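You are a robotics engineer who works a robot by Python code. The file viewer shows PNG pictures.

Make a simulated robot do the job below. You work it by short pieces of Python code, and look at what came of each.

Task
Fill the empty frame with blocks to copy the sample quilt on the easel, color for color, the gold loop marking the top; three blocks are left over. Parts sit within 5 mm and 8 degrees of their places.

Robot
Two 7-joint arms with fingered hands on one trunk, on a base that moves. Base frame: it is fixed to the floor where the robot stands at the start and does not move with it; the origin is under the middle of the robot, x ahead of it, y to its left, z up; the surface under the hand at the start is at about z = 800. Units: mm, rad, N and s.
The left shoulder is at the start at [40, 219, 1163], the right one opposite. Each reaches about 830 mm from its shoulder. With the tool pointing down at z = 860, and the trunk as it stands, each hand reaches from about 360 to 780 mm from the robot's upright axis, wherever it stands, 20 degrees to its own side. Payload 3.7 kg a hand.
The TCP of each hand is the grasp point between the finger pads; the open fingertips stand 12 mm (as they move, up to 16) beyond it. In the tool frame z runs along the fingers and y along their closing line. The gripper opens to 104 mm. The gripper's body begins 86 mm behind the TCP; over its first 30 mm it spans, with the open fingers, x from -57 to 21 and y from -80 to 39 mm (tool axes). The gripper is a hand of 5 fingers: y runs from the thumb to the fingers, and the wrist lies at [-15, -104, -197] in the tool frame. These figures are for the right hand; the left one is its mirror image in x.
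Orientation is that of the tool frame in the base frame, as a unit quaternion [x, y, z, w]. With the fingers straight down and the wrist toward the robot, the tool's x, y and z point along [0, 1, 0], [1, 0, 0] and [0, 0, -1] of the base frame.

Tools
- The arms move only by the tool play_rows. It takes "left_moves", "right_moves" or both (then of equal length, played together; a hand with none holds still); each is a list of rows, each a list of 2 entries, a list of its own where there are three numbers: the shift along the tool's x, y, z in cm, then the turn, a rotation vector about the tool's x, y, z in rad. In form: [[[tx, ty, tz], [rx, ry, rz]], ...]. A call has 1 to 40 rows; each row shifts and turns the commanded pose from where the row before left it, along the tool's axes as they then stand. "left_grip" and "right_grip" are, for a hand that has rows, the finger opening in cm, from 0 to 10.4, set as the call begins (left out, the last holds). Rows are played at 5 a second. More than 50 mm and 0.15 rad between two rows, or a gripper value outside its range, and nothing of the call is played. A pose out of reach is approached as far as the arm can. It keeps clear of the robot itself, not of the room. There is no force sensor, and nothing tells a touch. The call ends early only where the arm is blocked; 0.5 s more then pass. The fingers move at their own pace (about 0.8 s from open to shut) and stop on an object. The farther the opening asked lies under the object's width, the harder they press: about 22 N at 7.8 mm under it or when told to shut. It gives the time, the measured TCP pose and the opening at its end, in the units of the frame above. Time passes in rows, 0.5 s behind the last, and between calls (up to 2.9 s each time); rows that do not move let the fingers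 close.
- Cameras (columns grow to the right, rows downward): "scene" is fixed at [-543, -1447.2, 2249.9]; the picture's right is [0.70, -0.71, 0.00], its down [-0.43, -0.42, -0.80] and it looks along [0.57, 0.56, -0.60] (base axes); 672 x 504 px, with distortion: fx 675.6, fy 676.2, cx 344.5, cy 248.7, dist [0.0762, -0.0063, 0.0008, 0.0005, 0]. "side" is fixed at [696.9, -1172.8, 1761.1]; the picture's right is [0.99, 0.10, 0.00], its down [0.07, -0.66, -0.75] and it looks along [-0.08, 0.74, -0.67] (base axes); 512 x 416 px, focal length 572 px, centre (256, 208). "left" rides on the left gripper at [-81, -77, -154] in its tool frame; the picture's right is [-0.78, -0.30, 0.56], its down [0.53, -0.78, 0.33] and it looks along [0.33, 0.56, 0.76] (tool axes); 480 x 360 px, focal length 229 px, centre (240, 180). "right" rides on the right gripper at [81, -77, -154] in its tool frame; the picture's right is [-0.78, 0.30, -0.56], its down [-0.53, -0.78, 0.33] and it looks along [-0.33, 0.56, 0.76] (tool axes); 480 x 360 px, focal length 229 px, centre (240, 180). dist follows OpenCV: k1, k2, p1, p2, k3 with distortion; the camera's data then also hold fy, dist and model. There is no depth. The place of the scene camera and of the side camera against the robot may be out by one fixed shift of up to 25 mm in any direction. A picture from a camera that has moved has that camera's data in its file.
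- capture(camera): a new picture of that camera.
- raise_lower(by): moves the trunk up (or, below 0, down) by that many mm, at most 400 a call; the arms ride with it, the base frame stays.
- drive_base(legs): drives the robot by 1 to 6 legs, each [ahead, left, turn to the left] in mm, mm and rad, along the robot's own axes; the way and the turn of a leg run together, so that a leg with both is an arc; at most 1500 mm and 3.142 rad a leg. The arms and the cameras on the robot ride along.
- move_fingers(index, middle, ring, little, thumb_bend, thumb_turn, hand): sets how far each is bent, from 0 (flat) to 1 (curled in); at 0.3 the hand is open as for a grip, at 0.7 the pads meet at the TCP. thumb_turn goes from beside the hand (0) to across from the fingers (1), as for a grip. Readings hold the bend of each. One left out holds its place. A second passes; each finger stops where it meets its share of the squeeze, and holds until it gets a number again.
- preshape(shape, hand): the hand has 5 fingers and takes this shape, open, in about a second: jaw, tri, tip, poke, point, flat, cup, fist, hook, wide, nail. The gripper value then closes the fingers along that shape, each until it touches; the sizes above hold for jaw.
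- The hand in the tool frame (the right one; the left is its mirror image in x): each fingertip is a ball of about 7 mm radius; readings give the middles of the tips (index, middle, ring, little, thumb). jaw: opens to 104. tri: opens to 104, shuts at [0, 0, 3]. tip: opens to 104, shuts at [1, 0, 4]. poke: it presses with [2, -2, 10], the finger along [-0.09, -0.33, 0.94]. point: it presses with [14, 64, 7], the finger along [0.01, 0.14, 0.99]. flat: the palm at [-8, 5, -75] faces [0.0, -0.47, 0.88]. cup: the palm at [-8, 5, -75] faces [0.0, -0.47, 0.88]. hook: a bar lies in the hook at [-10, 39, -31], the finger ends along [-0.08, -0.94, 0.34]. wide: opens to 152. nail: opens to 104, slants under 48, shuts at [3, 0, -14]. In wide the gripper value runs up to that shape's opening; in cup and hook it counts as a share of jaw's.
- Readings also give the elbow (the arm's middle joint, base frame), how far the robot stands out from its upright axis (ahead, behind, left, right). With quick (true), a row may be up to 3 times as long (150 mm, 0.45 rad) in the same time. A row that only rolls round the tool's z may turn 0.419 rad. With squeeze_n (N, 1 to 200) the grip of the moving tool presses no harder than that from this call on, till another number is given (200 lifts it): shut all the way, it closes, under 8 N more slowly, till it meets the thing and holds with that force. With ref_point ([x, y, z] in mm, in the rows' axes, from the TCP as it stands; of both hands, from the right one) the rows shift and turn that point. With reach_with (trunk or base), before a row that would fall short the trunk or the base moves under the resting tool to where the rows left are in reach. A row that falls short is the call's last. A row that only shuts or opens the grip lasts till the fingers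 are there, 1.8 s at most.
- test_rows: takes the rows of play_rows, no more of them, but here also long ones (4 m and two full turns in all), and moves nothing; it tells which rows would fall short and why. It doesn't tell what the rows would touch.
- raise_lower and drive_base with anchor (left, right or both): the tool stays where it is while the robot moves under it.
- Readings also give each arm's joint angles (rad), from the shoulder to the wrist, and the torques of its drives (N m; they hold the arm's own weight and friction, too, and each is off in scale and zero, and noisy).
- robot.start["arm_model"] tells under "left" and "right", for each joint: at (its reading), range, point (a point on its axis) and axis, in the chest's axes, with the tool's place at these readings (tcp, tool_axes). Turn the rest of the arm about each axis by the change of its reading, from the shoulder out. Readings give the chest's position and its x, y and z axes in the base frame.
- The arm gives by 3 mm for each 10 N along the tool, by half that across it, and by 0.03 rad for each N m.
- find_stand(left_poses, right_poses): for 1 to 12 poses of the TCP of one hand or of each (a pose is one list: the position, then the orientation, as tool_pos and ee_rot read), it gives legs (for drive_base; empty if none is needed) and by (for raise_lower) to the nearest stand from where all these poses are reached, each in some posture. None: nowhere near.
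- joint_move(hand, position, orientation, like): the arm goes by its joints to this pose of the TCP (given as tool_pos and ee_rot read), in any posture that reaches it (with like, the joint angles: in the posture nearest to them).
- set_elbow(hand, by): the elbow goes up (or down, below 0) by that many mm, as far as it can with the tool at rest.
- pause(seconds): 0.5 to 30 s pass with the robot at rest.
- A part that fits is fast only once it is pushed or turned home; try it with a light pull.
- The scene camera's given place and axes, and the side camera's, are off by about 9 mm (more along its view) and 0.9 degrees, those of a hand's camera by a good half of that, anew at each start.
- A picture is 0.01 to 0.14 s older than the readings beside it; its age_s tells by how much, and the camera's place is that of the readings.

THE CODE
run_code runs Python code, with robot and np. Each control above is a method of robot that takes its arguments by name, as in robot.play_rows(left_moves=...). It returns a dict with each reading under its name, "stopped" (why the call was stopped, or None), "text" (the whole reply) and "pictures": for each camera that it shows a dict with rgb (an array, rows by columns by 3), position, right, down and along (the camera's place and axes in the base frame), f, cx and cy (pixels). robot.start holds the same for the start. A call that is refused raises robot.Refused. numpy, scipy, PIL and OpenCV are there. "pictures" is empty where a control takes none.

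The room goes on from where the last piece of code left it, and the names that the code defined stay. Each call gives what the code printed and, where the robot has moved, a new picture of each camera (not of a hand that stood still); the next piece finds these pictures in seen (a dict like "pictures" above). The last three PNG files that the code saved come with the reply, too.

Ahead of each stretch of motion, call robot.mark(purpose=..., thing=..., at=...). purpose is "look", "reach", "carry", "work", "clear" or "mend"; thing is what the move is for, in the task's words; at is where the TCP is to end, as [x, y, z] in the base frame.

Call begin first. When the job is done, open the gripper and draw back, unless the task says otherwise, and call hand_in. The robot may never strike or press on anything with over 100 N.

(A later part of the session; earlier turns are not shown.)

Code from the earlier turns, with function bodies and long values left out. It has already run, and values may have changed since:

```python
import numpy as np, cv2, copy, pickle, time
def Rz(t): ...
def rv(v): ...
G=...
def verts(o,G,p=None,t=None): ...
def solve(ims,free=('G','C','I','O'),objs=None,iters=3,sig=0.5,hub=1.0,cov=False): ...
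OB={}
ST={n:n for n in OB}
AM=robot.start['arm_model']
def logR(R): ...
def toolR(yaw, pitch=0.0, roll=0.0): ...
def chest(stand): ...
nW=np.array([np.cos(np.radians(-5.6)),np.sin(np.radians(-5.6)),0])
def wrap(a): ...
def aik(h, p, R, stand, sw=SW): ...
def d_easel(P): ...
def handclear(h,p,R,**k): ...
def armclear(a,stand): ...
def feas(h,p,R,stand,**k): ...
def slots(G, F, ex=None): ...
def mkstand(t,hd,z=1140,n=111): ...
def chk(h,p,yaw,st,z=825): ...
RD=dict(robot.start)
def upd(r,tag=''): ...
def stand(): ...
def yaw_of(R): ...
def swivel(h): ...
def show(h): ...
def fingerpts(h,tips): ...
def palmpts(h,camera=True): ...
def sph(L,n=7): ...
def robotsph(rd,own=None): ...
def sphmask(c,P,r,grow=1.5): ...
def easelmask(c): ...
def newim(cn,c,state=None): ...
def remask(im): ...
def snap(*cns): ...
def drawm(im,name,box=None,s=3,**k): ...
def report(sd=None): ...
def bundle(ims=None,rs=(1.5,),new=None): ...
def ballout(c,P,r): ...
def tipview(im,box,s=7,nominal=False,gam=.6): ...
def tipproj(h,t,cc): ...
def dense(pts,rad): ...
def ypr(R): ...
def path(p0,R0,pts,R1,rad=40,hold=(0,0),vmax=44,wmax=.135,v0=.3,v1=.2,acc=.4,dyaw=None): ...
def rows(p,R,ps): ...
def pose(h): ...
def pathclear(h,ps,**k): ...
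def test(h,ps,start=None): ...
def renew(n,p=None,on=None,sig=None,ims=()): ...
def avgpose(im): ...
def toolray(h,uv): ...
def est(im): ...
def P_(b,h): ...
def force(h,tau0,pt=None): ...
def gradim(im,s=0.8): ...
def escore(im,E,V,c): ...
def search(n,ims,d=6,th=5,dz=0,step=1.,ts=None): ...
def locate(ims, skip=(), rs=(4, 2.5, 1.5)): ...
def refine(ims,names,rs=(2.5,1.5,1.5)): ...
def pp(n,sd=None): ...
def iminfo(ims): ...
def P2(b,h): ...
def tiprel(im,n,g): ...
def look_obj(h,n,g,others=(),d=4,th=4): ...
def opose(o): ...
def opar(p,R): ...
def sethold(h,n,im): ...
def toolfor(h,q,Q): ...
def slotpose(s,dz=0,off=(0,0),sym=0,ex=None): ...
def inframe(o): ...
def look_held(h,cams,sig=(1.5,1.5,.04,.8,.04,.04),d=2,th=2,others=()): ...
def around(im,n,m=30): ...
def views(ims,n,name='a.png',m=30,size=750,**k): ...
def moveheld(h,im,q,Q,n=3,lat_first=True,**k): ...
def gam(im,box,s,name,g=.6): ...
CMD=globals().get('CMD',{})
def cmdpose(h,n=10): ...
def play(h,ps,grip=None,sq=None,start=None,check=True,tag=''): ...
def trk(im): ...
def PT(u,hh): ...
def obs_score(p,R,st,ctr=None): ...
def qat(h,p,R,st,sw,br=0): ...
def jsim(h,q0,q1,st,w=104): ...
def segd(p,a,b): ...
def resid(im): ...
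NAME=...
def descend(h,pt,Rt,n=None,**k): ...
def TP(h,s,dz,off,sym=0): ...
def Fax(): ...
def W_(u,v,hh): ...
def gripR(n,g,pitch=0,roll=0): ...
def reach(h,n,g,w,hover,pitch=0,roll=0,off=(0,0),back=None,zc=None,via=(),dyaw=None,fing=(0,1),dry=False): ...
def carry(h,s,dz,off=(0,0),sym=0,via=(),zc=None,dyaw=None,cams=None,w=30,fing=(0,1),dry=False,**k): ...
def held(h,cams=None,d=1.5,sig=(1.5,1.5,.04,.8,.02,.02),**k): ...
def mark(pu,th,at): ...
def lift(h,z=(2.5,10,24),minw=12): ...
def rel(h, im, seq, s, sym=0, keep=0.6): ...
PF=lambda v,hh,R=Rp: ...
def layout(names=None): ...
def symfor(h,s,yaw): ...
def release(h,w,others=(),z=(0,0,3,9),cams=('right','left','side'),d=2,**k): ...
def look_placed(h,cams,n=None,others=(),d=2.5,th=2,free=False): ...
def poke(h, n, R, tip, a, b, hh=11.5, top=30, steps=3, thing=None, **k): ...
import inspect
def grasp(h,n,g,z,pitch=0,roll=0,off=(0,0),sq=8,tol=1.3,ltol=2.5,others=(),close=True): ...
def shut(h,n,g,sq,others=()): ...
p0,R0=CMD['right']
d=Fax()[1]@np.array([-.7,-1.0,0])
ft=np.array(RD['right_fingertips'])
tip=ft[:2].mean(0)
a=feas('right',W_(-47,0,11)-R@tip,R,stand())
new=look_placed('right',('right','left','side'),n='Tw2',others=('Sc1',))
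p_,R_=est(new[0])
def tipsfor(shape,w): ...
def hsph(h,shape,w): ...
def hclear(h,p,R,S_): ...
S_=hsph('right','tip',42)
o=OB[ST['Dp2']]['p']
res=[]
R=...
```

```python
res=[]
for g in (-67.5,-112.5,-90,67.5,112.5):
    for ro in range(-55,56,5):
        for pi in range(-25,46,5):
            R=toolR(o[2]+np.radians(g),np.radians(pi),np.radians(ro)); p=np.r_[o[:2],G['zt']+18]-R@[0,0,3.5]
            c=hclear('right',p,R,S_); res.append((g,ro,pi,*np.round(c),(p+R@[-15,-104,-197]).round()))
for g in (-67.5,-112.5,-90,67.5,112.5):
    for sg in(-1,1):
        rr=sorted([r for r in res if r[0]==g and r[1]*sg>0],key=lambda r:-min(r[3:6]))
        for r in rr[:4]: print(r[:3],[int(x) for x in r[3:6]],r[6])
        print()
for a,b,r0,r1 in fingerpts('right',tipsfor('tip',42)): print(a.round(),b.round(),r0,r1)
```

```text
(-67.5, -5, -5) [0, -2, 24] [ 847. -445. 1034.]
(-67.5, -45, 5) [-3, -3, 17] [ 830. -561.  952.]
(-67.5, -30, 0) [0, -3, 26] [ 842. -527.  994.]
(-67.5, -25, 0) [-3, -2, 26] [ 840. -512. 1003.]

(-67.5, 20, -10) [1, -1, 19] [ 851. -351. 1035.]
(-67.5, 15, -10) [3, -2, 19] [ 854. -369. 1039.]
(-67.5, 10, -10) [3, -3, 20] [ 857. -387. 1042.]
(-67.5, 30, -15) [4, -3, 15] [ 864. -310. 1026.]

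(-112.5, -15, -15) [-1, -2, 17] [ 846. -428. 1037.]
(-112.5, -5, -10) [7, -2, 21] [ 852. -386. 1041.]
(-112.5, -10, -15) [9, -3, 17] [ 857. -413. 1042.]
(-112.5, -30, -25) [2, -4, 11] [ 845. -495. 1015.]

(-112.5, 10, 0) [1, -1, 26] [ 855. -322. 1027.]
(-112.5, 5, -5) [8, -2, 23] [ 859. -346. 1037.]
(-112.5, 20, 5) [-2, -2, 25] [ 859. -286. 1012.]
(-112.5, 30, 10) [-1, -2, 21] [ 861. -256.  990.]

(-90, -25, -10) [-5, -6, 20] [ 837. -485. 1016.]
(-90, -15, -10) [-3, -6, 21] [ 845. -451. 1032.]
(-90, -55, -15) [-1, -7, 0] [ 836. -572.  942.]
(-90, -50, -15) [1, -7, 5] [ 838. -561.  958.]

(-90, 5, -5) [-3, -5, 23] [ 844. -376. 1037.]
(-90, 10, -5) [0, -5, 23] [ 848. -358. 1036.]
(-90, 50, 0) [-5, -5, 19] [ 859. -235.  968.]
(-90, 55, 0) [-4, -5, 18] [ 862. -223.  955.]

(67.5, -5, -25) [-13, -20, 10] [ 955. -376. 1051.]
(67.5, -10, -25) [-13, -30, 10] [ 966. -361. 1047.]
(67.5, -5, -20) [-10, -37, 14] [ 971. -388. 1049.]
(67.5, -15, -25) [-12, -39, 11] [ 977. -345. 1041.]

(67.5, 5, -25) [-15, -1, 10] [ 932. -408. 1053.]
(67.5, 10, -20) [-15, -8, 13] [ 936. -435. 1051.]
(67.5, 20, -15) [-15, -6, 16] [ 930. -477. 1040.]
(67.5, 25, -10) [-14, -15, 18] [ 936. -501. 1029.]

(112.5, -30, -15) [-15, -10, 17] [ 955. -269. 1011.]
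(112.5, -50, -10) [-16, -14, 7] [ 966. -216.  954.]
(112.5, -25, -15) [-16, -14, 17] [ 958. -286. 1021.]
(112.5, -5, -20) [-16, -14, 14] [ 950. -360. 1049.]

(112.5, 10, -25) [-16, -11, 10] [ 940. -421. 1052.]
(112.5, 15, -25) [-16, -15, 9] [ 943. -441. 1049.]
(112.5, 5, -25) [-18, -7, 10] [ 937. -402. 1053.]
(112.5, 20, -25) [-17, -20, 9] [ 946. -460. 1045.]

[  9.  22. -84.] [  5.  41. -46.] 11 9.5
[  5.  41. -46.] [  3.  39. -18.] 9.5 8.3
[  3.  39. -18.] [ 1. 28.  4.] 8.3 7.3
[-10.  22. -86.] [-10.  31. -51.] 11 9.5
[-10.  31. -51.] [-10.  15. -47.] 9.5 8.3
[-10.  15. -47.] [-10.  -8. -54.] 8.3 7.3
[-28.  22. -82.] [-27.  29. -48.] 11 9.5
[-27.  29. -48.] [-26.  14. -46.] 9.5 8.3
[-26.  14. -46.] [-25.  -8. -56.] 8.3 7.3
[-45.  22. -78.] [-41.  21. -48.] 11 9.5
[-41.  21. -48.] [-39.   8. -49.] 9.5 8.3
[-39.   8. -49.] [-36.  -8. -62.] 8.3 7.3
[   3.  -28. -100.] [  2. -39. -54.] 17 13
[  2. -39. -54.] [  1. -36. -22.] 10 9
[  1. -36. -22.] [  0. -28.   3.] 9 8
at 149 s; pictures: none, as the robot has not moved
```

```python
S_=hsph('right','tip',42); res=[]
for yw in list(range(-66,-25,5))+list(range(9,40,5)):
    for ro in range(-55,56,5):
        for pi in range(-15,16,5):
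            R=toolR(np.radians(yw),np.radians(pi),np.radians(ro)); p=np.r_[o[:2],G['zt']+17]-R@[0,0,3.5]
            c=hclear('right',p,R,S_); res.append((yw,ro,pi,*np.round(c),(p+R@[-15,-104,-197]).round(),p,R))
for yw in sorted(set(r[0] for r in res)):
    rr=sorted([r for r in res if r[0]==yw],key=lambda r:-min(r[3],r[4],r[5]+5))
    for r in rr[:4]:
        st=mkstand(-30,70) if yw<0 else mkstand(-450,75); a=feas('right',r[7],r[8],st)
        print(r[:3],[int(x) for x in r[3:6]],r[6],None if a is None else (round(a['d']),np.degrees(a['sw'][a['ok']]).round()[[0,-1]] if a['ok'].any() else None))
    print()
```

```text
(-66, 0, 5) [4, 2, 26] [ 864. -294. 1017.] (592, None)
(-66, -5, -5) [2, 1, 23] [ 862. -334. 1033.] (602, None)
(-66, -5, 0) [0, 8, 26] [ 855. -317. 1025.] (591, None)
(-66, -10, -15) [-1, 1, 16] [ 859. -376. 1041.] None

(-61, 0, 0) [7, 6, 26] [ 863. -315. 1027.] (598, None)
(-61, -5, -5) [5, 10, 23] [ 856. -339. 1033.] (600, None)
(-61, -10, -15) [3, 6, 16] [ 857. -382. 1041.] None
(-61, 5, 5) [9, 3, 25] [ 870. -292. 1018.] (597, None)

(-56, -5, -10) [10, 9, 20] [ 861. -362. 1040.] None
(-56, -10, -15) [7, 9, 16] [ 856. -388. 1041.] None
(-56, 0, -5) [11, 7, 23] [ 866. -336. 1035.] (607, None)
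(-56, 15, 10) [11, 6, 22] [ 877. -267. 1004.] (598, None)

(-51, -5, -10) [11, 6, 20] [ 858. -367. 1040.] None
(-51, 0, -5) [11, 6, 23] [ 861. -341. 1035.] (605, None)
(-51, 5, 0) [9, 6, 26] [ 863. -316. 1027.] (598, None)
(-51, -10, -15) [9, 5, 16] [ 855. -394. 1041.] None

(-46, -5, -10) [9, 3, 20] [ 856. -374. 1040.] None
(-46, 0, -5) [7, 3, 23] [ 856. -347. 1035.] (603, None)
(-46, 5, 0) [3, 4, 26] [ 857. -322. 1027.] (594, None)
(-46, -10, -15) [9, 2, 16] [ 855. -401. 1041.] None

(-41, 0, -5) [3, 1, 23] [ 852. -354. 1035.] (602, None)
(-41, -5, -10) [7, 0, 20] [ 854. -380. 1040.] None
(-41, 10, 0) [7, 0, 25] [ 862. -315. 1026.] (596, None)
(-41, -10, -15) [10, -1, 16] [ 855. -407. 1041.] None

(-36, 0, -5) [0, 0, 23] [ 848. -360. 1035.] (602, None)
(-36, 10, 0) [1, -1, 25] [ 855. -321. 1026.] (592, None)
(-36, -15, -15) [-1, -2, 16] [ 846. -428. 1036.] None
(-36, -5, -10) [6, -2, 20] [ 852. -386. 1040.] None

(-31, 0, -5) [-2, -2, 23] [ 845. -367. 1035.] (603, None)
(-31, 15, 0) [1, -3, 25] [ 857. -313. 1024.] (592, None)
(-31, -15, -15) [1, -4, 16] [ 848. -435. 1036.] None
(-31, -10, -10) [-4, -2, 20] [ 842. -409. 1036.] None

(-26, -10, -10) [-3, -4, 20] [ 843. -416. 1036.] None
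(-26, 0, -5) [-4, -3, 23] [ 843. -374. 1035.] (604, None)
(-26, 5, -5) [3, -4, 22] [ 851. -358. 1036.] (603, None)
(-26, -20, -15) [-5, -5, 16] [ 844. -458. 1029.] None

(9, 20, -10) [0, -1, 18] [ 851. -350. 1034.] (591, None)
(9, -5, -5) [-1, -2, 23] [ 847. -445. 1033.] (574, None)
(9, 15, -10) [2, -2, 18] [ 854. -369. 1038.] (590, None)
(9, -45, 5) [-3, -3, 16] [ 830. -561.  951.] (584, array([-36., 132.]))

(14, -35, 5) [-2, -3, 23] [ 839. -546.  974.] (583, array([ 18., 162.]))
(14, -15, 0) [-2, -3, 26] [ 842. -488. 1016.] (572, None)
(14, 25, -15) [-2, -3, 14] [ 861. -333. 1033.] (605, None)
(14, 30, -15) [-3, 0, 14] [ 856. -316. 1025.] (606, None)

(19, -45, 10) [-1, -5, 17] [ 842. -573.  943.] (600, array([-180.,  174.]))
(19, -55, 15) [-6, -2, 5] [ 830. -586.  910.] (603, array([-180.,  174.]))
(19, -50, 10) [-1, -6, 11] [ 845. -582.  930.] (608, array([-180.,  174.]))
(19, 20, -15) [-4, -6, 15] [ 861. -357. 1039.] (599, None)

(24, -50, 15) [-2, -7, 11] [ 844. -586.  922.] (610, array([-180.,  174.]))
(24, -45, 15) [-7, -6, 16] [ 840. -578.  934.] (602, array([-180.,  174.]))
(24, -55, 15) [-2, -8, 5] [ 847. -593.  910.] None
(24, -35, 10) [-9, -9, 20] [ 848. -560.  965.] (597, array([-18., 162.]))

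(29, -35, 15) [-10, -9, 17] [ 846. -567.  954.] (599, array([-48., 174.]))
(29, -40, 15) [-5, -11, 17] [ 851. -576.  944.] (608, array([-180.,  174.]))
(29, -10, 0) [-12, -11, 26] [ 860. -493. 1021.] (589, None)
(29, -45, 15) [1, -13, 16] [ 856. -585.  934.] None

(34, -30, 15) [-11, -12, 18] [ 855. -564.  963.] (604, array([-30., 174.]))
(34, -10, 0) [-12, -14, 26] [ 868. -498. 1021.] (597, None)
(34, -35, 15) [-4, -15, 17] [ 861. -573.  954.] None
(34, -25, 10) [-15, -15, 21] [ 863. -550.  983.] (605, array([ 24., 156.]))

(39, -25, 15) [-14, -14, 18] [ 861. -560.  971.] (607, array([-180.,  174.]))
(39, -15, 5) [-15, -16, 25] [ 873. -525. 1007.] (606, None)
(39, -30, 15) [-6, -17, 18] [ 869. -570.  963.] None
(39, -10, 0) [-11, -17, 26] [ 877. -503. 1021.] (606, None)
at 149 s; pictures: none, as the robot has not moved
```

```python
S_=hsph('right','tip',38); res=[]
sts=[mkstand(t,hd,z) for t in(-110,-70,-30,10) for hd in(75,) for z in(1100,)]
for yw in range(-61,-35,5):
    for ro in range(15,56,5):
        for pi in (0,5,10,13):
            R=toolR(np.radians(yw),np.radians(pi),np.radians(ro)); p=np.r_[o[:2],G['zt']+16]-R@[0,0,3.5]
            c=hclear('right',p,R,S_); best=(-99,)
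            for st in sts:
                a=aik('right',p,R,st)
                if a is None or a['d']>604: continue
                cl=armclear(a,st); k=(np.degrees(a['sw'])>=50)&(np.degrees(a['sw'])<=110)
                if cl[k].min()>best[0]: best=(round(cl[k].min()),round(a['d']),np.round(st[:2]),np.maximum(*a['m'])[k].min().round(2))
            res.append((yw,ro,pi,*np.round(c),(p+R@[-15,-104,-197]).round(),best))
for yw in sorted(set(r[0] for r in res)):
    rr=sorted([r for r in res if r[0]==yw],key=lambda r:-min(r[3],r[4],r[5]+5,r[7][0]-3))
    for r in rr[:5]: print(r[:3],[int(x) for x in r[3:6]],r[6],r[7])
    print()
```

```text
(-61, 20, 13) [18, -11, 22] [ 895. -249.  992.] (-27, 600, array([103., -81.]), np.float64(0.24))
(-61, 15, 10) [17, -8, 25] [ 888. -263. 1003.] (-28, 603, array([107., -42.]), np.float64(0.35))
(-61, 15, 13) [12, -2, 23] [ 882. -256.  995.] (-29, 597, array([107., -42.]), np.float64(0.4))
(-61, 20, 10) [19, -17, 24] [ 902. -256.  999.] (-38, 602, array([  99., -121.]), np.float64(0.14))
(-61, 15, 5) [19, -18, 28] [ 899. -276. 1013.] (-48, 601, array([  99., -121.]), np.float64(0.32))

(-56, 20, 10) [16, -2, 24] [ 889. -259.  999.] (-24, 603, array([107., -42.]), np.float64(0.32))
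(-56, 25, 13) [16, -2, 22] [ 894. -244.  988.] (-25, 599, array([103., -81.]), np.float64(0.22))
(-56, 20, 13) [13, 5, 22] [ 882. -252.  992.] (-27, 596, array([107., -42.]), np.float64(0.39))
(-56, 15, 13) [4, 8, 23] [ 870. -261.  995.] (-30, 597, array([111.,  -2.]), np.float64(0.44))
(-56, 25, 10) [17, -9, 24] [ 902. -250.  994.] (-34, 602, array([  99., -121.]), np.float64(0.2))

(-51, 30, 13) [14, -2, 21] [ 892. -239.  982.] (-11, 602, array([107., -42.]), np.float64(0.21))
(-51, 25, 13) [11, 1, 22] [ 881. -248.  988.] (-14, 604, array([111.,  -2.]), np.float64(0.32))
(-51, 35, 13) [14, -6, 20] [ 902. -231.  975.] (-18, 602, array([  99., -121.]), np.float64(0.48))
(-51, 25, 10) [14, -1, 24] [ 889. -253.  994.] (-21, 602, array([107., -42.]), np.float64(0.31))
(-51, 20, 13) [4, 4, 22] [ 870. -257.  992.] (-27, 596, array([111.,  -2.]), np.float64(0.44))

(-46, 40, 13) [12, -6, 19] [ 896. -225.  967.] (-7, 601, array([103., -81.]), np.float64(0.26))
(-46, 35, 13) [11, -4, 20] [ 887. -233.  975.] (-10, 598, array([107., -42.]), np.float64(0.23))
(-46, 30, 13) [9, -1, 21] [ 878. -243.  982.] (-13, 600, array([111.,  -2.]), np.float64(0.34))
(-46, 35, 10) [13, -6, 22] [ 897. -237.  981.] (-17, 601, array([103., -81.]), np.float64(0.13))
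(-46, 30, 10) [12, -3, 23] [ 887. -247.  988.] (-20, 599, array([107., -42.]), np.float64(0.32))

(-41, 40, 13) [9, -5, 19] [ 881. -228.  967.] (1, 601, array([111.,  -2.]), np.float64(0.23))
(-41, 45, 13) [10, -7, 18] [ 889. -219.  958.] (3, 600, array([107., -42.]), np.float64(0.15))
(-41, 40, 10) [11, -7, 21] [ 892. -230.  972.] (-5, 602, array([107., -42.]), np.float64(0.15))
(-41, 45, 10) [11, -9, 20] [ 900. -221.  963.] (0, 604, array([103., -81.]), np.float64(0.42))
(-41, 50, 13) [10, -9, 17] [ 897. -211.  947.] (7, 603, array([103., -81.]), np.float64(0.5))

(-36, 45, 13) [4, -5, 18] [ 874. -223.  958.] (0, 595, array([111.,  -2.]), np.float64(0.26))
(-36, 50, 13) [7, -6, 17] [ 880. -214.  947.] (10, 600, array([111.,  -2.]), np.float64(0.13))
(-36, 45, 10) [8, -7, 20] [ 884. -224.  963.] (6, 604, array([111.,  -2.]), np.float64(0.16))
(-36, 50, 10) [9, -8, 19] [ 891. -215.  952.] (8, 602, array([107., -42.]), np.float64(0.24))
(-36, 55, 13) [8, -8, 5] [ 886. -206.  936.] (14, 599, array([107., -42.]), np.float64(0.28))
at 149 s; pictures: none, as the robot has not moved
```

```python
def shp(name):
    T={'poke':[[2,0,3],[-10,-7.5,-54],[-25,-7.5,-56],[-36.5,-8,-62],[0,-10,-22]],'point':[[14,63,0],[-10,-7.5,-54],[-25,-7.5,-56],[-36.5,-8,-62],[0,-10,-22]]}[name]
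    return np.array(T[0],float),sph(fingerpts('right',np.array(T,float))+palmpts('right'),6)
def hclear2(p,R,S_,tip):
    W=p+S_[0]@R.T; far=np.linalg.norm(S_[0]-tip,axis=1)>30
    return (d_easel(W)-S_[1]).min(),(1015-W@nW-S_[1]).min(),(W[:,2]-S_[1])[far].min()-G['zt']
out={}
for name in('poke','point'):
  tip,S_=shp(name)
  for side,yws,sts in(('+y',range(-100,-39,5),[mkstand(t,75,1100) for t in(-70,-30,10)]),('-y',range(40,101,5),[mkstand(t,75,1100) for t in(-500,-460,-420)])):
    res=[]
    for yw in yws:
      for ro in range(-30,41,5):
        for pi in (range(10,56,5) if name=='poke' else range(0,31,5)):
            R=toolR(np.radians(yw),np.radians(pi),np.radians(ro)); p=np.r_[o[:2],G['zt']+30]-R@tip
            c=hclear2(p,R,S_,tip)
            if min(c)<3: continue
            best=(-99,)
            for st in sts:
                a=aik('right',p,R,st)
                if a is None or a['d']>604: continue
                cl=armclear(a,st); k=(np.degrees(a['sw'])>=50)&(np.degrees(a['sw'])<=110)
                if cl[k].min()>best[0]: best=(round(cl[k].min()),round(a['d']),np.round(st[:2]),[float(m[k].min().round(2)) for m in a['m']],[q[k][3].round(2) for q in a['q']])
            res.append((yw,ro,pi,*np.round(c),(p+R@[-15,-104,-197]).round(),best))
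    print(name,side)
    for r in sorted(res,key=lambda r:-min(r[3],r[4],r[5]+5,r[7][0]-3))[:6]: print(' ',r[:3],[int(x) for x in r[3:6]],r[6],r[7][:4])
    out[name,side]=res
```

```text
poke +y
  (-60, 30, 25) [11, 7, 40] [ 884. -217.  967.] (10, 600, array([111.,  -2.]), [0.22, -0.24])
  (-60, 35, 30) [5, 8, 37] [ 880. -206.  948.] (16, 598, array([111.,  -2.]), [0.15, -0.27])
  (-55, 35, 25) [7, 6, 39] [ 878. -215.  962.] (8, 595, array([111.,  -2.]), [0.26, -0.28])
  (-65, 35, 35) [4, 8, 31] [ 884. -198.  934.] (25, 603, array([111.,  -2.]), [0.25, -0.26])
  (-70, 35, 40) [3, 3, 18] [ 889. -191.  920.] (29, 604, array([107., -42.]), [0.52, -0.23])
  (-65, 25, 30) [3, 6, 39] [ 879. -211.  956.] (12, 596, array([111.,  -2.]), [0.22, -0.24])
poke -y
  (80, 20, 20) [7, 20, 43] [ 863. -556.  988.] (31, 596, array([  58., -509.]), [-0.05, 0.65])
  (90, 25, 15) [7, 26, 44] [ 872. -551.  997.] (26, 603, array([  58., -509.]), [0.01, 0.84])
  (75, 15, 25) [6, 15, 42] [ 862. -566.  976.] (39, 598, array([  58., -509.]), [-0.15, 0.74])
  (65, 0, 35) [6, 5, 37] [ 858. -587.  944.] (54, 603, array([  58., -509.]), [-0.25, 0.89])
  (75, 15, 30) [5, 16, 39] [ 863. -578.  961.] (48, 604, array([  58., -509.]), [-0.26, 0.91])
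  (80, 20, 25) [5, 20, 41] [ 865. -569.  974.] (41, 602, array([  58., -509.]), [-0.17, 0.9])
point +y
point -y
  (70, 15, 10) [12, 12, 34] [ 845. -580. 1006.] (55, 577, array([  58., -509.]), [0.29, 0.32])
  (75, 20, 5) [13, 12, 41] [ 846. -567. 1020.] (45, 574, array([  58., -509.]), [0.35, 0.35])
  (70, 15, 15) [11, 12, 28] [ 845. -595.  989.] (66, 581, array([  58., -509.]), [0.13, 0.26])
  (75, 20, 10) [11, 12, 35] [ 847. -583. 1004.] (58, 580, array([  58., -509.]), [0.24, 0.3])
  (75, 20, 15) [11, 11, 29] [ 850. -598.  987.] (61, 593, array([  66., -429.]), [0.05, 0.32])
  (80, 25, 0) [11, 15, 48] [ 842. -553. 1030.] (33, 568, array([  58., -509.]), [0.37, 0.37])
at 149 s; pictures: none, as the robot has not moved
```

```python
Mv=verts(OB['M'] if 'M' in OB else OB[ST['M']],G)[:4]; print(Mv)
SLs=slots(G,OB[ST['F']]['p'])
def T3(y,p=0,r=0): return toolR(*np.radians([y,p,r]))
tipP,SP=shp('point'); Rp=T3(72,8,17)
def poseset(rt,rd_):
    return {'Tp1':(np.r_[OB[ST['Tp1']]['p'][:2],825],T3(74.7,0,rt)),'Tright':(np.r_[SLs['Tright'][1][:2]+[0,4],848],T3(88.3,0,rt)),'Tright_hi':(np.r_[SLs['Tright'][1][:2]+[0,4],875],T3(88.3,0,rt)),
     'poke':(W_(0,-46,11)-T3(88,-12,rt)@[0,26,4],T3(88.3,-12,rt)),
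     'drag0':(np.r_[o[:2],840]-Rp@tipP,Rp),'drag1':(np.array([890,-535,840])-Rp@tipP,Rp),
     'Dp2':(np.array([885,-535,831.]),T3(15,0,rd_)),'D1':(np.r_[SLs['D1'][1][:2],850],T3(49,0,rd_)),'Dt1':(np.r_[OB[ST['Dt1']]['p'][:2],831],T3(118,0,0))}
for t in(-520,-490,-460,-430,-400):
  for hd in(60,70,80):
    for z in(1160,1110):
        st=mkstand(t,hd,z); row=[]
        for k,(p,R) in poseset(10,-20).items():
            a=aik('right',p,R,st)
            if a is None: row.append(k+':--'); continue
            cl=armclear(a,st); kk=(np.degrees(a['sw'])>=60)&(np.degrees(a['sw'])<=100); m=[x for x,q in zip(a['m'],a['q']) if q[kk][0][5]<0]
            row.append('%s:%d/%d/%.1f'%(k,a['d'],cl[kk].min(),m[0][kk].min() if m else -9))
        print(t,hd,z,' '.join(row))
```

```text
[[ 374.78 -540.76  809.37]
 [ 941.17 -599.71  809.36]
 [1024.06  196.76  809.36]
 [ 457.67  255.71  809.36]]
-520 60 1160 Tp1:603/56/0.6 Tright:-- Tright_hi:-- poke:-- drag0:601/52/0.5 drag1:575/89/0.5 Dp2:563/100/1.0 D1:-- Dt1:591/69/0.4
-520 60 1110 Tp1:593/56/0.7 Tright:-- Tright_hi:-- poke:-- drag0:591/52/0.6 drag1:564/89/0.4 Dp2:552/100/0.9 D1:-- Dt1:582/69/0.3
-520 70 1160 Tp1:596/56/0.6 Tright:-- Tright_hi:-- poke:-- drag0:591/52/0.6 drag1:573/89/0.3 Dp2:557/100/0.2 D1:-- Dt1:583/69/0.4
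-520 70 1110 Tp1:587/56/0.4 Tright:-- Tright_hi:-- poke:-- drag0:580/52/0.6 drag1:562/89/0.5 Dp2:545/100/0.4 D1:-- Dt1:573/69/0.2
-520 80 1160 Tp1:599/56/0.2 Tright:-- Tright_hi:610/114/0.9 poke:-- drag0:589/51/0.3 drag1:581/89/0.4 Dp2:560/100/0.4 D1:-- Dt1:583/69/0.3
-520 80 1110 Tp1:589/56/0.5 Tright:607/110/1.0 Tright_hi:604/110/0.9 poke:-- drag0:578/52/0.4 drag1:570/89/0.4 Dp2:548/100/0.4 D1:-- Dt1:574/69/0.3
-490 60 1160 Tp1:602/56/0.6 Tright:-- Tright_hi:-- poke:-- drag0:598/52/0.5 drag1:578/89/0.5 Dp2:562/100/0.9 D1:-- Dt1:589/69/0.4
-490 60 1110 Tp1:593/56/0.7 Tright:-- Tright_hi:-- poke:-- drag0:587/52/0.6 drag1:567/89/0.2 Dp2:551/100/0.5 D1:-- Dt1:580/69/0.3
-490 70 1160 Tp1:598/56/0.6 Tright:-- Tright_hi:-- poke:-- drag0:589/51/0.5 drag1:578/89/0.3 Dp2:558/100/0.2 D1:-- Dt1:583/69/0.3
-490 70 1110 Tp1:588/56/0.2 Tright:-- Tright_hi:-- poke:-- drag0:578/52/0.5 drag1:568/89/0.5 Dp2:547/100/0.5 D1:-- Dt1:573/69/0.3
-490 80 1160 Tp1:602/56/0.3 Tright:591/98/1.0 Tright_hi:586/100/1.0 poke:-- drag0:589/49/0.2 drag1:588/89/0.4 Dp2:563/100/0.3 D1:-- Dt1:585/69/0.3
-490 80 1110 Tp1:593/56/0.6 Tright:583/92/1.0 Tright_hi:581/94/0.9 poke:606/117/0.9 drag0:578/50/0.5 drag1:577/89/0.4 Dp2:552/100/0.3 D1:605/85/0.9 Dt1:576/69/0.2
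-460 60 1160 Tp1:603/56/0.6 Tright:-- Tright_hi:-- poke:-- drag0:595/50/0.5 drag1:583/89/0.5 Dp2:564/100/0.7 D1:-- Dt1:589/69/0.3
-460 60 1110 Tp1:594/56/0.6 Tright:-- Tright_hi:-- poke:-- drag0:585/52/0.6 drag1:572/89/0.3 Dp2:552/100/0.3 D1:-- Dt1:579/69/0.3
-460 70 1160 Tp1:601/56/0.6 Tright:597/102/1.0 Tright_hi:592/103/0.9 poke:-- drag0:588/49/0.5 drag1:585/89/0.3 Dp2:562/100/0.3 D1:-- Dt1:584/69/0.3
-460 70 1110 Tp1:591/56/0.3 Tright:589/95/0.9 Tright_hi:587/97/0.9 poke:-- drag0:578/51/0.3 drag1:575/89/0.5 Dp2:550/100/0.5 D1:-- Dt1:575/69/0.2
-460 80 1160 Tp1:607/56/0.2 Tright:568/87/1.1 Tright_hi:563/90/1.0 poke:589/118/0.9 drag0:591/46/0.3 drag1:596/89/0.4 Dp2:569/100/0.3 D1:592/77/1.0 Dt1:589/69/0.2
-460 80 1110 Tp1:598/56/0.6 Tright:560/81/1.0 Tright_hi:557/83/0.9 poke:582/108/0.8 drag0:580/48/0.5 drag1:586/89/0.4 Dp2:557/100/0.3 D1:583/70/1.0 Dt1:580/69/0.2
-430 60 1160 Tp1:606/56/0.6 Tright:607/85/0.8 Tright_hi:603/90/0.8 poke:-- drag0:594/49/0.5 drag1:589/89/0.4 Dp2:566/100/0.5 D1:-- Dt1:590/69/0.3
-430 60 1110 Tp1:596/56/0.6 Tright:600/93/0.9 Tright_hi:597/96/0.9 poke:-- drag0:584/50/0.6 drag1:579/89/0.3 Dp2:555/100/0.3 D1:-- Dt1:581/69/0.2
-430 70 1160 Tp1:605/56/0.6 Tright:574/90/1.0 Tright_hi:569/92/1.0 poke:595/109/0.9 drag0:589/47/0.5 drag1:593/89/0.3 Dp2:566/100/0.3 D1:598/80/1.0 Dt1:587/69/0.3
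-430 70 1110 Tp1:596/56/0.4 Tright:566/83/0.9 Tright_hi:564/85/0.9 poke:589/114/0.8 drag0:579/49/0.3 drag1:583/89/0.4 Dp2:555/100/0.5 D1:589/73/1.0 Dt1:578/69/0.2
-430 80 1160 Tp1:-- Tright:546/79/1.1 Tright_hi:541/82/1.0 poke:566/102/0.9 drag0:594/42/0.3 drag1:606/89/0.4 Dp2:575/100/0.3 D1:571/66/1.1 Dt1:594/69/0.2
-430 80 1110 Tp1:604/56/0.6 Tright:538/73/1.0 Tright_hi:535/75/0.9 poke:559/94/0.8 drag0:583/46/0.5 drag1:596/89/0.4 Dp2:564/100/0.3 D1:561/59/1.0 Dt1:585/69/0.2
-400 60 1160 Tp1:610/56/0.5 Tright:584/96/0.9 Tright_hi:579/98/0.9 poke:605/86/0.8 drag0:595/47/0.5 drag1:597/89/0.4 Dp2:571/100/0.4 D1:608/91/0.8 Dt1:592/69/0.3
-400 60 1110 Tp1:600/56/0.6 Tright:576/90/0.9 Tright_hi:574/92/0.9 poke:599/92/0.9 drag0:585/48/0.5 drag1:586/89/0.3 Dp2:560/100/0.3 D1:599/81/0.9 Dt1:583/69/0.2
-400 70 1160 Tp1:-- Tright:552/81/1.0 Tright_hi:547/83/1.0 poke:572/105/0.9 drag0:592/44/0.5 drag1:603/89/0.3 Dp2:573/100/0.4 D1:576/69/1.0 Dt1:592/69/0.2
-400 70 1110 Tp1:602/56/0.3 Tright:544/75/0.9 Tright_hi:541/77/0.9 poke:565/97/0.8 drag0:582/46/0.4 drag1:593/89/0.4 Dp2:562/100/0.4 D1:567/62/1.0 Dt1:583/69/0.2
-400 80 1160 Tp1:-- Tright:525/74/1.0 Tright_hi:519/77/1.0 poke:543/92/0.8 drag0:598/34/0.3 drag1:-- Dp2:584/100/0.3 D1:550/59/1.2 Dt1:601/64/0.2
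-400 80 1110 Tp1:-- Tright:516/68/1.0 Tright_hi:513/70/0.9 poke:536/84/0.8 drag0:588/41/0.5 drag1:608/89/0.4 Dp2:573/100/0.3 D1:541/53/1.1 Dt1:592/69/0.1
at 149 s; pictures: none, as the robot has not moved
```

```python
def legto(st1,st0=None):
    st0=st0 or stand(); d=Rz(st0[2]).T@np.array([st1[0]-st0[0],st1[1]-st0[1],0]); th=wrap(st1[2]-st0[2])
    Vm=np.array([[np.sin(th),-(1-np.cos(th))],[1-np.cos(th),np.sin(th)]])/th if abs(th)>1e-6 else np.eye(2)
    return [*np.linalg.solve(Vm,d[:2]).tolist(),float(th)]
def alongleg(leg,t,st0=None):
    st0=st0 or stand(); th=leg[2]*t; Vm=np.array([[np.sin(th),-(1-np.cos(th))],[1-np.cos(th),np.sin(th)]])/th if abs(th)>1e-6 else np.eye(2)
    d=Rz(st0[2])[:2,:2]@(Vm@np.array(leg[:2])*t); return (st0[0]+d[0],st0[1]+d[1],st0[2]+th,st0[3])
stB=mkstand(-445,76,1112,n=109); leg=legto(stB); print(stB,leg,RD['robot x, y, heading'],stand())
print({k:v for k,v in RD.items() if 'stand' in k or 'out' in k})
pa,Ra=np.array([635,-130,930.]),T3(50,0,0); pl,Rl=pose('left'); c0,Rc0=chest(stand())
for t in np.linspace(0,1,6):
    st=alongleg(leg,t); a=aik('right',pa,Ra,st); cl=armclear(a,st); kk=(np.degrees(a['sw'])>=60)&(np.degrees(a['sw'])<=110)
    c,Rc=chest(st); pl2=c+Rc@Rc0.T@(pl-c0)
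    print(np.round(st,2),'n',round(np.r_[st[:2],0]@nW),round(a['d']),cl[kk].min().round(),[(m[kk].min().round(2),q[kk][4].round(2)) for m,q in zip(a['m'],a['q']) if q[kk][0][5]<0],'left',pl2.round(),handclear('left',pl2,Rc@Rc0.T@Rl).round())
```

```text
(np.float64(61.491545717709265), np.float64(-454.00968029905135), np.float64(1.3264502315156905), 1112) [-367.91765817618557, -343.4620983222075, 1.2124502315156906] [107.0, 15.2, 0.114] (108.5, 16.7, 0.114, 1162.0)
{'stands out': [700.0, 343.0, 454.0, 326.0], "left joints allow a turn about the tool's z of": [0.349, -2.443], "right joints allow a turn about the tool's z of": [1.222, -1.92]}
[ 108.5    16.7     0.11 1162.  ] n 106 411 134.0 [(np.float64(0.46), array([ 1.46,  1.02, -1.54,  1.8 ,  1.49, -0.87,  0.02]))] left [698. 305. 948.] 96.0
[  53.09  -67.05    0.36 1162.  ] n 60 419 140.0 [(np.float64(0.42), array([ 1.44,  1.1 , -1.52,  1.77,  1.38, -0.88,  0.2 ]))] left [556. 355. 948.] 160.0
[  19.41 -161.65    0.6  1162.  ] n 36 420 146.0 [(np.float64(0.35), array([ 1.41,  1.19, -1.49,  1.76,  1.28, -0.91,  0.38]))] left [406. 369. 948.] 182.0
[   9.43 -261.57    0.84 1162.  ] n 37 416 150.0 [(np.float64(0.24), array([ 1.36,  1.29, -1.44,  1.78,  1.17, -0.95,  0.57]))] left [258. 346. 948.] 244.0
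[  23.74 -360.96    1.08 1162.  ] n 62 406 143.0 [(np.float64(0.29), array([ 1.24,  1.39, -1.31,  1.82,  1.07, -1.02,  0.77]))] left [119. 289. 948.] 338.0
[  61.49 -454.01    1.33 1162.  ] n 109 391 104.0 [(np.float64(0.48), array([ 0.71,  1.49, -0.78,  1.89,  0.98, -1.11,  0.96]))] left [ -2. 199. 948.] 437.0
at 149 s; pictures: none, as the robot has not moved
```

```python
p0,R0=CMD['right']; ps=path(p0,R0,[p0+[4,0,2],p0+[4,0,45],pa],Ra,rad=[3,28],hold=(30,0),v0=.15,v1=.2,acc=.35)
mark('reach',NAME['Tp'],pa); play('right',ps,grip=44); show('right')
mark('reach',NAME['Tp'],pa); r=upd(robot.drive_base(legs=[leg],anchor='right'),'driveB'); print(r['text'][:1500]); show('right'); show('left'); print(stand())
```

```text
right t 152.3 tcp [ 633.7 -131.1  932.8] yaw 49.9 z-axis [0.003, 0.001, -1.0] w 43.1 q [ 1.27  1.01 -1.29  1.82  1.4  -0.98  0.02] elbow [375.5, -437.6, 1114.6] sw 82 chest [107.5, 13.7, 1163.1]
clock: 163.1
left_tool_pos: [-8.2, 195.4, 946.8]
left_ee_rot: [0.536, 0.838, -0.056, 0.087]
left_width: 29.5
left_shape: tri
left_bend: [0.59, 0.59, 0.95, 0.96, 0.59, 1.0]
left_fingertips: [[-8.8, 22.0, 3.6], [7.5, 20.9, 3.7], [24.8, -7.2, -55.9], [35.5, -9.8, -60.7], [0.7, -21.9, 2.4]]
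left_joint angles: [1.403, 0.599, -1.265, 0.846, 1.892, -1.25, -0.688]
left_joint torques: [15.33, 0.87, 7.83, 0.99, 0.4, 0.66, 0.18]
left_elbow: [-237.6, -69.0, 1127.1]
right_tool_pos: [633.6, -132.6, 931.5]
right_ee_rot: [0.339, 0.941, -0.002, -0.003]
right_width: 43.1
right_shape: tri
right_bend: [0.53, 0.53, 0.95, 0.96, 0.54, 1.0]
right_fingertips: [[7.7, 30.2, 4.4], [-7.7, 28.9, 4.4], [-24.9, -7.8, -56.1], [-36.8, -8.3, -61.7], [0.3, -29.9, 3.9]]
right_joint angles: [1.154, 1.522, -1.251, 1.895, 0.998, -1.075, 0.984]
right_joint torques: [7.63, 4.65, 6.52, 0.23, -0.53, 0.4, 0.0]
right_elbow: [596.1, -515.8, 1155.8]
trunk travel left (down, up): [-402.0, 70.0]
robot x, y, heading: [58.9, -461.7, 1.326]
stands out: [699.0, 343.0, 450.0, 598.0]
chest position: [61.8, -460.2, 1164.3]
chest axes: [[0.2348, 0.972, -0.0018], [-0.972, 0.2348, 0.0012], [0.0016, 0.0014, 1.0]]
cut short: leg 1
right t 163.1 tcp [ 633.6 -132.6  931.5] yaw 50.4 z-axis [-0.007, -0.002, -1.0] w 43.1 q [ 1.15  1.52 -1.25  1.9   1.   -1.08  0.98] elbow [596.1, -515.8, 1155.8] sw 92 chest [61.8, -460.2, 1164.3]
left t 163.1 tcp [ -8.2 195.4 946.8] yaw 24.8 z-axis [0.086, -0.187, -0.979] w 29.5 q [ 1.4   0.6  -1.26  0.85  1.89 -1.25 -0.69] elbow [-237.6, -69.0, 1127.1] sw 78 chest [61.8, -460.2, 1164.3]
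(61.8, -460.2, 1.326, 1164.3)
at 163 s; pictures: scene, right, left, side
```

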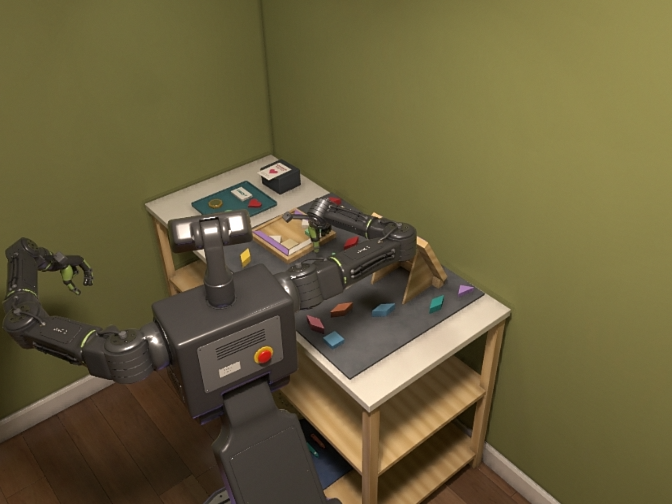

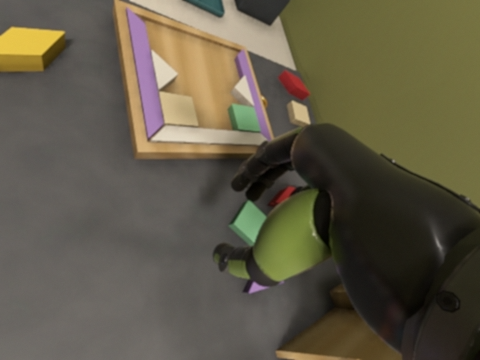

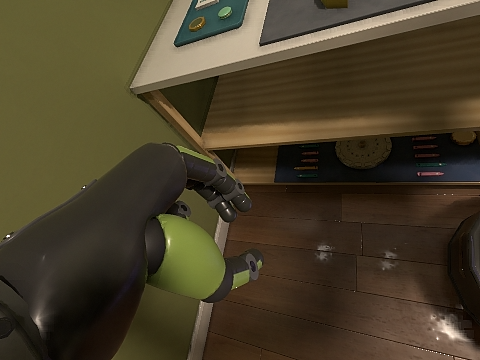

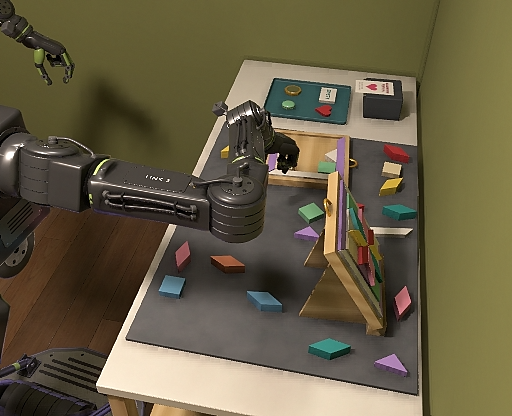

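```python
mark('reach',NAME['Tp'],pa-[0,0,50]); r=upd(robot.raise_lower(by=-50),'lower'); show('right'); cmdpose('right'); cmdpose('left')
new=snap('right'); locate(new,rs=(6,4,2.5,1.5)); iminfo(new); trk(new[0]); drawm(new[0],'a.png',s=3,pts=False)
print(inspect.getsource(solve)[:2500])
```

```text
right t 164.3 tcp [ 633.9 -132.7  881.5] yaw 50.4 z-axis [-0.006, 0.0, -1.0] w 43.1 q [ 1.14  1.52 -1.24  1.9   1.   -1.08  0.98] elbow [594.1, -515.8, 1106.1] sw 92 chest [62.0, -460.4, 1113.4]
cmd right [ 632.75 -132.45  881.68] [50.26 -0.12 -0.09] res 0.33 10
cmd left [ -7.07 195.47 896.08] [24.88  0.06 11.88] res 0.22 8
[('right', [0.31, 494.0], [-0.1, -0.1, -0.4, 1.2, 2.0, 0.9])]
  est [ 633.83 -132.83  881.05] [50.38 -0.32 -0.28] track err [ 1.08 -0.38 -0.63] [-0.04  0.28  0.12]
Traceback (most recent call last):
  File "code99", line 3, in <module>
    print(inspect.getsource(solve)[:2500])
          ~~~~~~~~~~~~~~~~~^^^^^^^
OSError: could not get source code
at 164 s; pictures: scene, right, left, side, a.png
```

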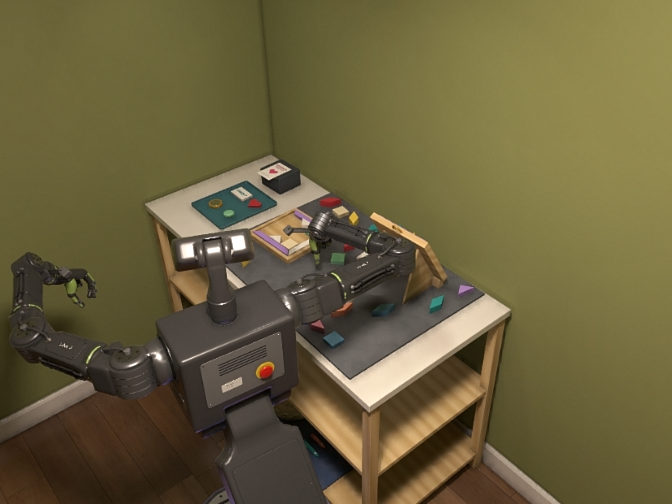

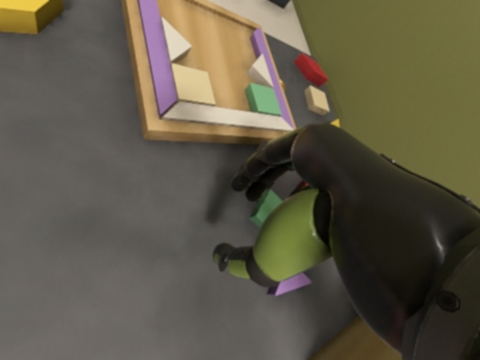

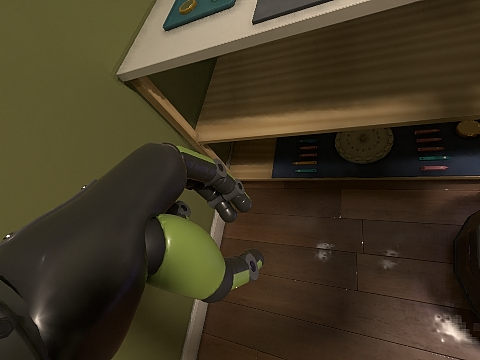

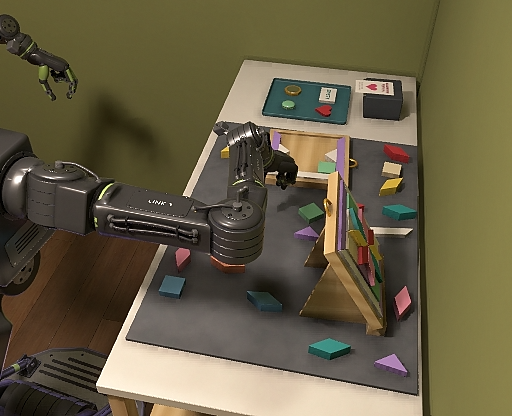

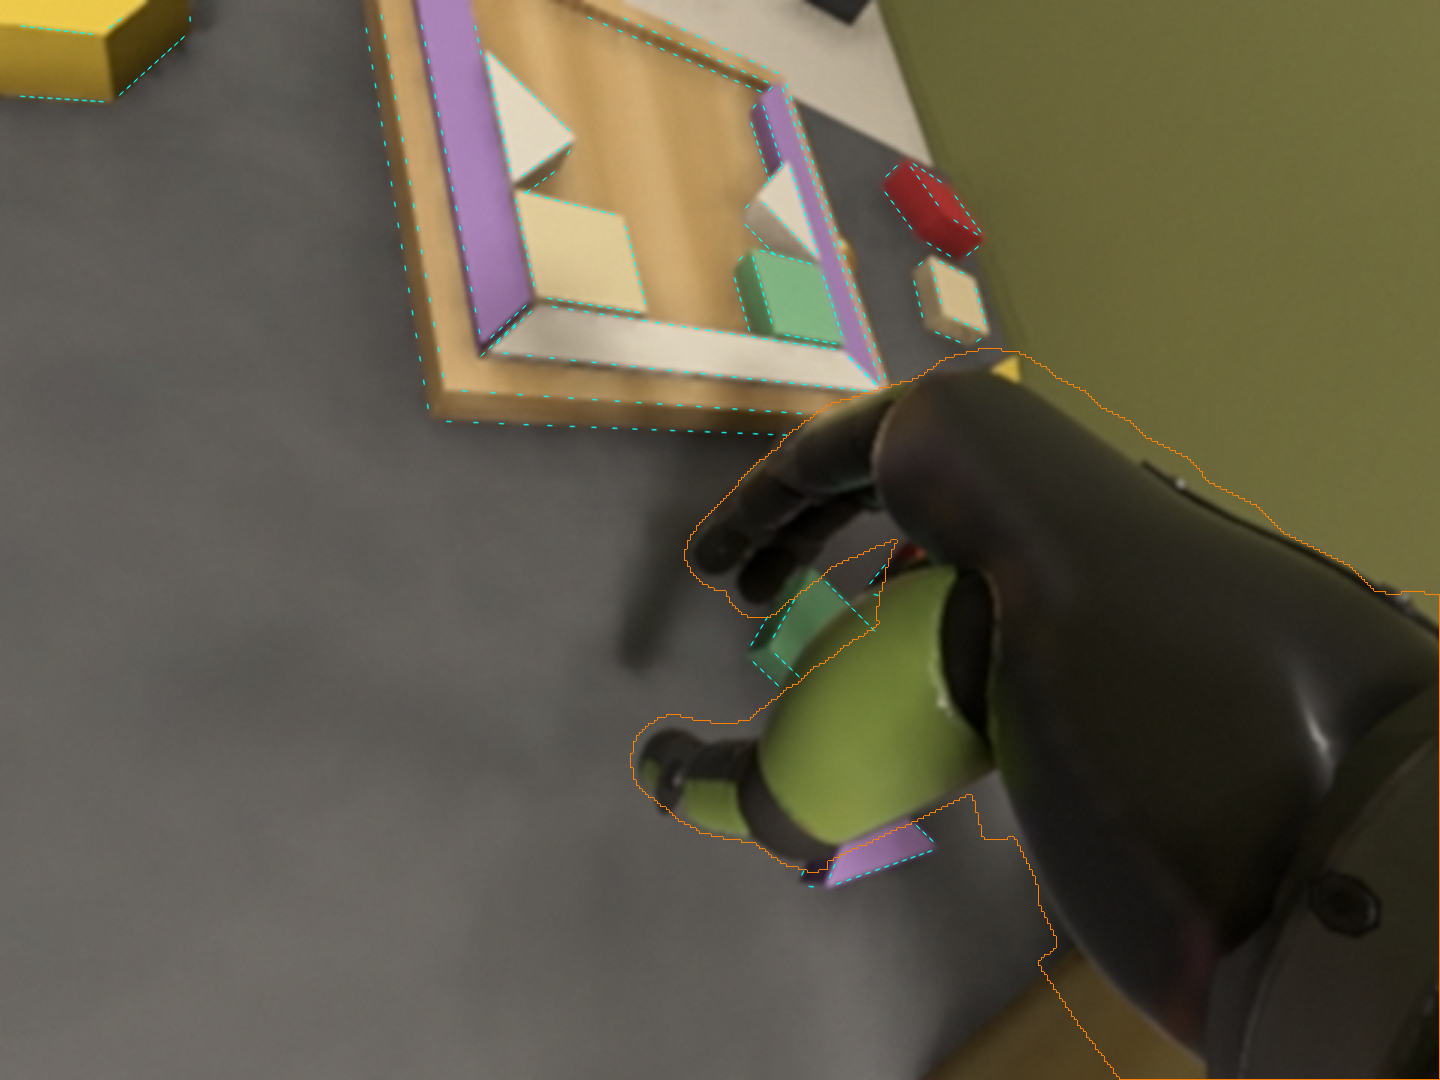

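```python
def fineclear(h,ps,shape,w,sub=3):
    S_=hsph(h,shape,w) if isinstance(shape,str) else shape; out=[]; q0,Q0=CMD[h]
    for q,Q in ps:
        for t in np.linspace(0,1,sub+1)[1:]:
            W=q0+(q-q0)*t+S_[0]@(rv(logR(Q@Q0.T)*t)@Q0).T; out.append(((d_easel(W)-S_[1]).min(),(1015-W@nW-S_[1]).min()))
        q0,Q0=q,Q
    out=np.array(out); return out.min(0).round(1),out.argmin(0)/sub
def armchk(h,ps,lo=55,hi=115):
    o_=[]
    for p,R in ps:
        a=aik(h,p,R,stand())
        if a is None: o_.append(None); continue
        cl=armclear(a,stand()); kk=(np.degrees(a['sw'])>=lo)&(np.degrees(a['sw'])<=hi); o_.append((int(a['d']),int(cl[kk].min())))
    print(o_)
for ro in (6,9,12):
    R=gripR('Tp1',90,0,ro); print(ro,hclear('right',np.r_[OB[ST['Tp1']]['p'][:2],825],R,hsph('right','tri',42)),aik('right',np.r_[OB[ST['Tp1']]['p'][:2],825],R,stand())['d'])
ps=reach('right','Tp1',90,43,35,pitch=0,roll=11,off=(0,0),via=[(625,-520,884),(760,-590,884)],dry=True)
print(fineclear('right',ps,'tri',43)); armchk('right',ps)
```

```text
6 (np.float64(10.810496407178071), np.float64(15.777073817421979), np.float64(20.060031320925532)) 610.7334389565317
9 (np.float64(9.336309938408085), np.float64(20.06248398377113), np.float64(19.487595834809326)) 600.6079876639366
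12 (np.float64(7.951414790309055), np.float64(24.051637110641536), np.float64(18.88239939706648)) 590.6187382615076
rows 20 clear (np.float64(16.8), 19)
every row is in reach
right fingertips at the last pose, as now bent (base frame): [[894.0, -518.0, 839.0], [910.0, -522.0, 842.0], [905.0, -558.0, 905.0], [915.0, -562.0, 913.0], [886.0, -577.0, 842.0]]
(array([13.1, 23. ]), array([19.67, 18.67]))
[(387, 79), (374, 76), (353, 72), (332, 69), (315, 66), (302, 65), (295, 67), (294, 76), (299, 86), (309, 85), (334, 80), (376, 89), (418, 100), (459, 112), (497, 119), (529, 125), (563, 87), (587, 62), (590, 60), (591, 60)]
at 164 s; pictures: scene, side
```

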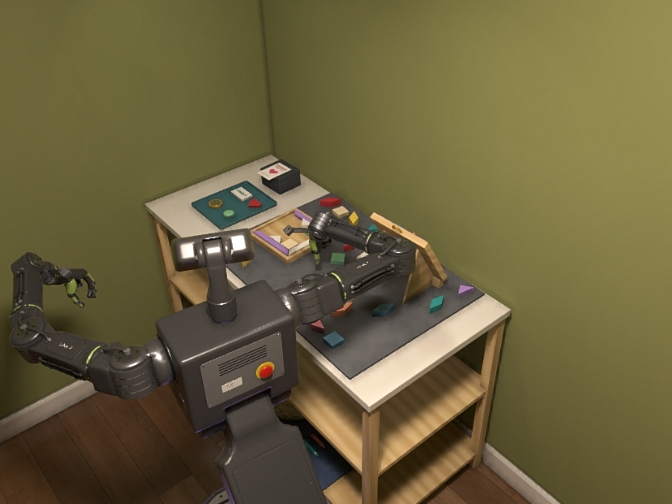

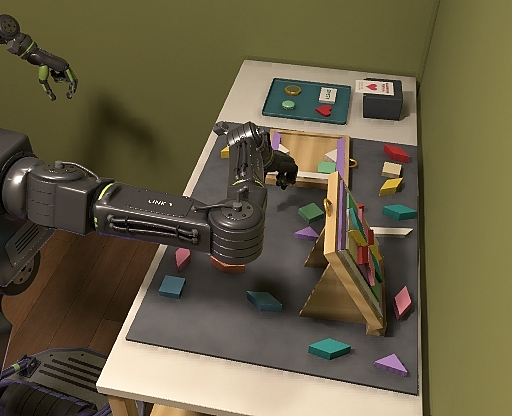

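```python
im=reach('right','Tp1',90,43,35,pitch=0,roll=11,off=(0,0),via=[(628,-520,884),(750,-592,884),(870,-588,884)])
drawm(im,'a.png',s=3,pts=False)
```

```text
rows 20 clear (np.float64(16.8), 19)
right t 171.3 tcp [ 896.  -547.3  843. ] yaw 74.6 z-axis [0.184, -0.051, -0.982] w 42.3 q [-0.68  1.13  1.45  0.65  1.39 -1.38 -1.44] elbow [553.5, -613.5, 1020.5] sw 44 chest [61.5, -461.8, 1114.5]
[[8.1, 27.8, 4.2], [-7.7, 28.9, 4.4], [-26.0, -6.7, -54.0], [-36.8, -8.3, -61.7], [0.7, -29.1, 3.2]]
[('right', [0.14, 176.0], [-0.5, 0.7, -0.7, -0.7, 0.5, 0.7])]
Tp1 xy 895.58 -548.04 th -14.96 z -0.00 tilt -0.00 -0.00  sd [0.71, 0.46, 1.06, 0.0, 0.0, 0.0]
  moved [ 0.21 -0.12  0.39]
  est [ 895.52 -546.64  842.26] [74.5  -0.06 10.91] track err [ 0.15  1.27 -2.1 ] [-0.03  0.1  -0.16]
at 171 s; pictures: scene, right, side, a.png
```

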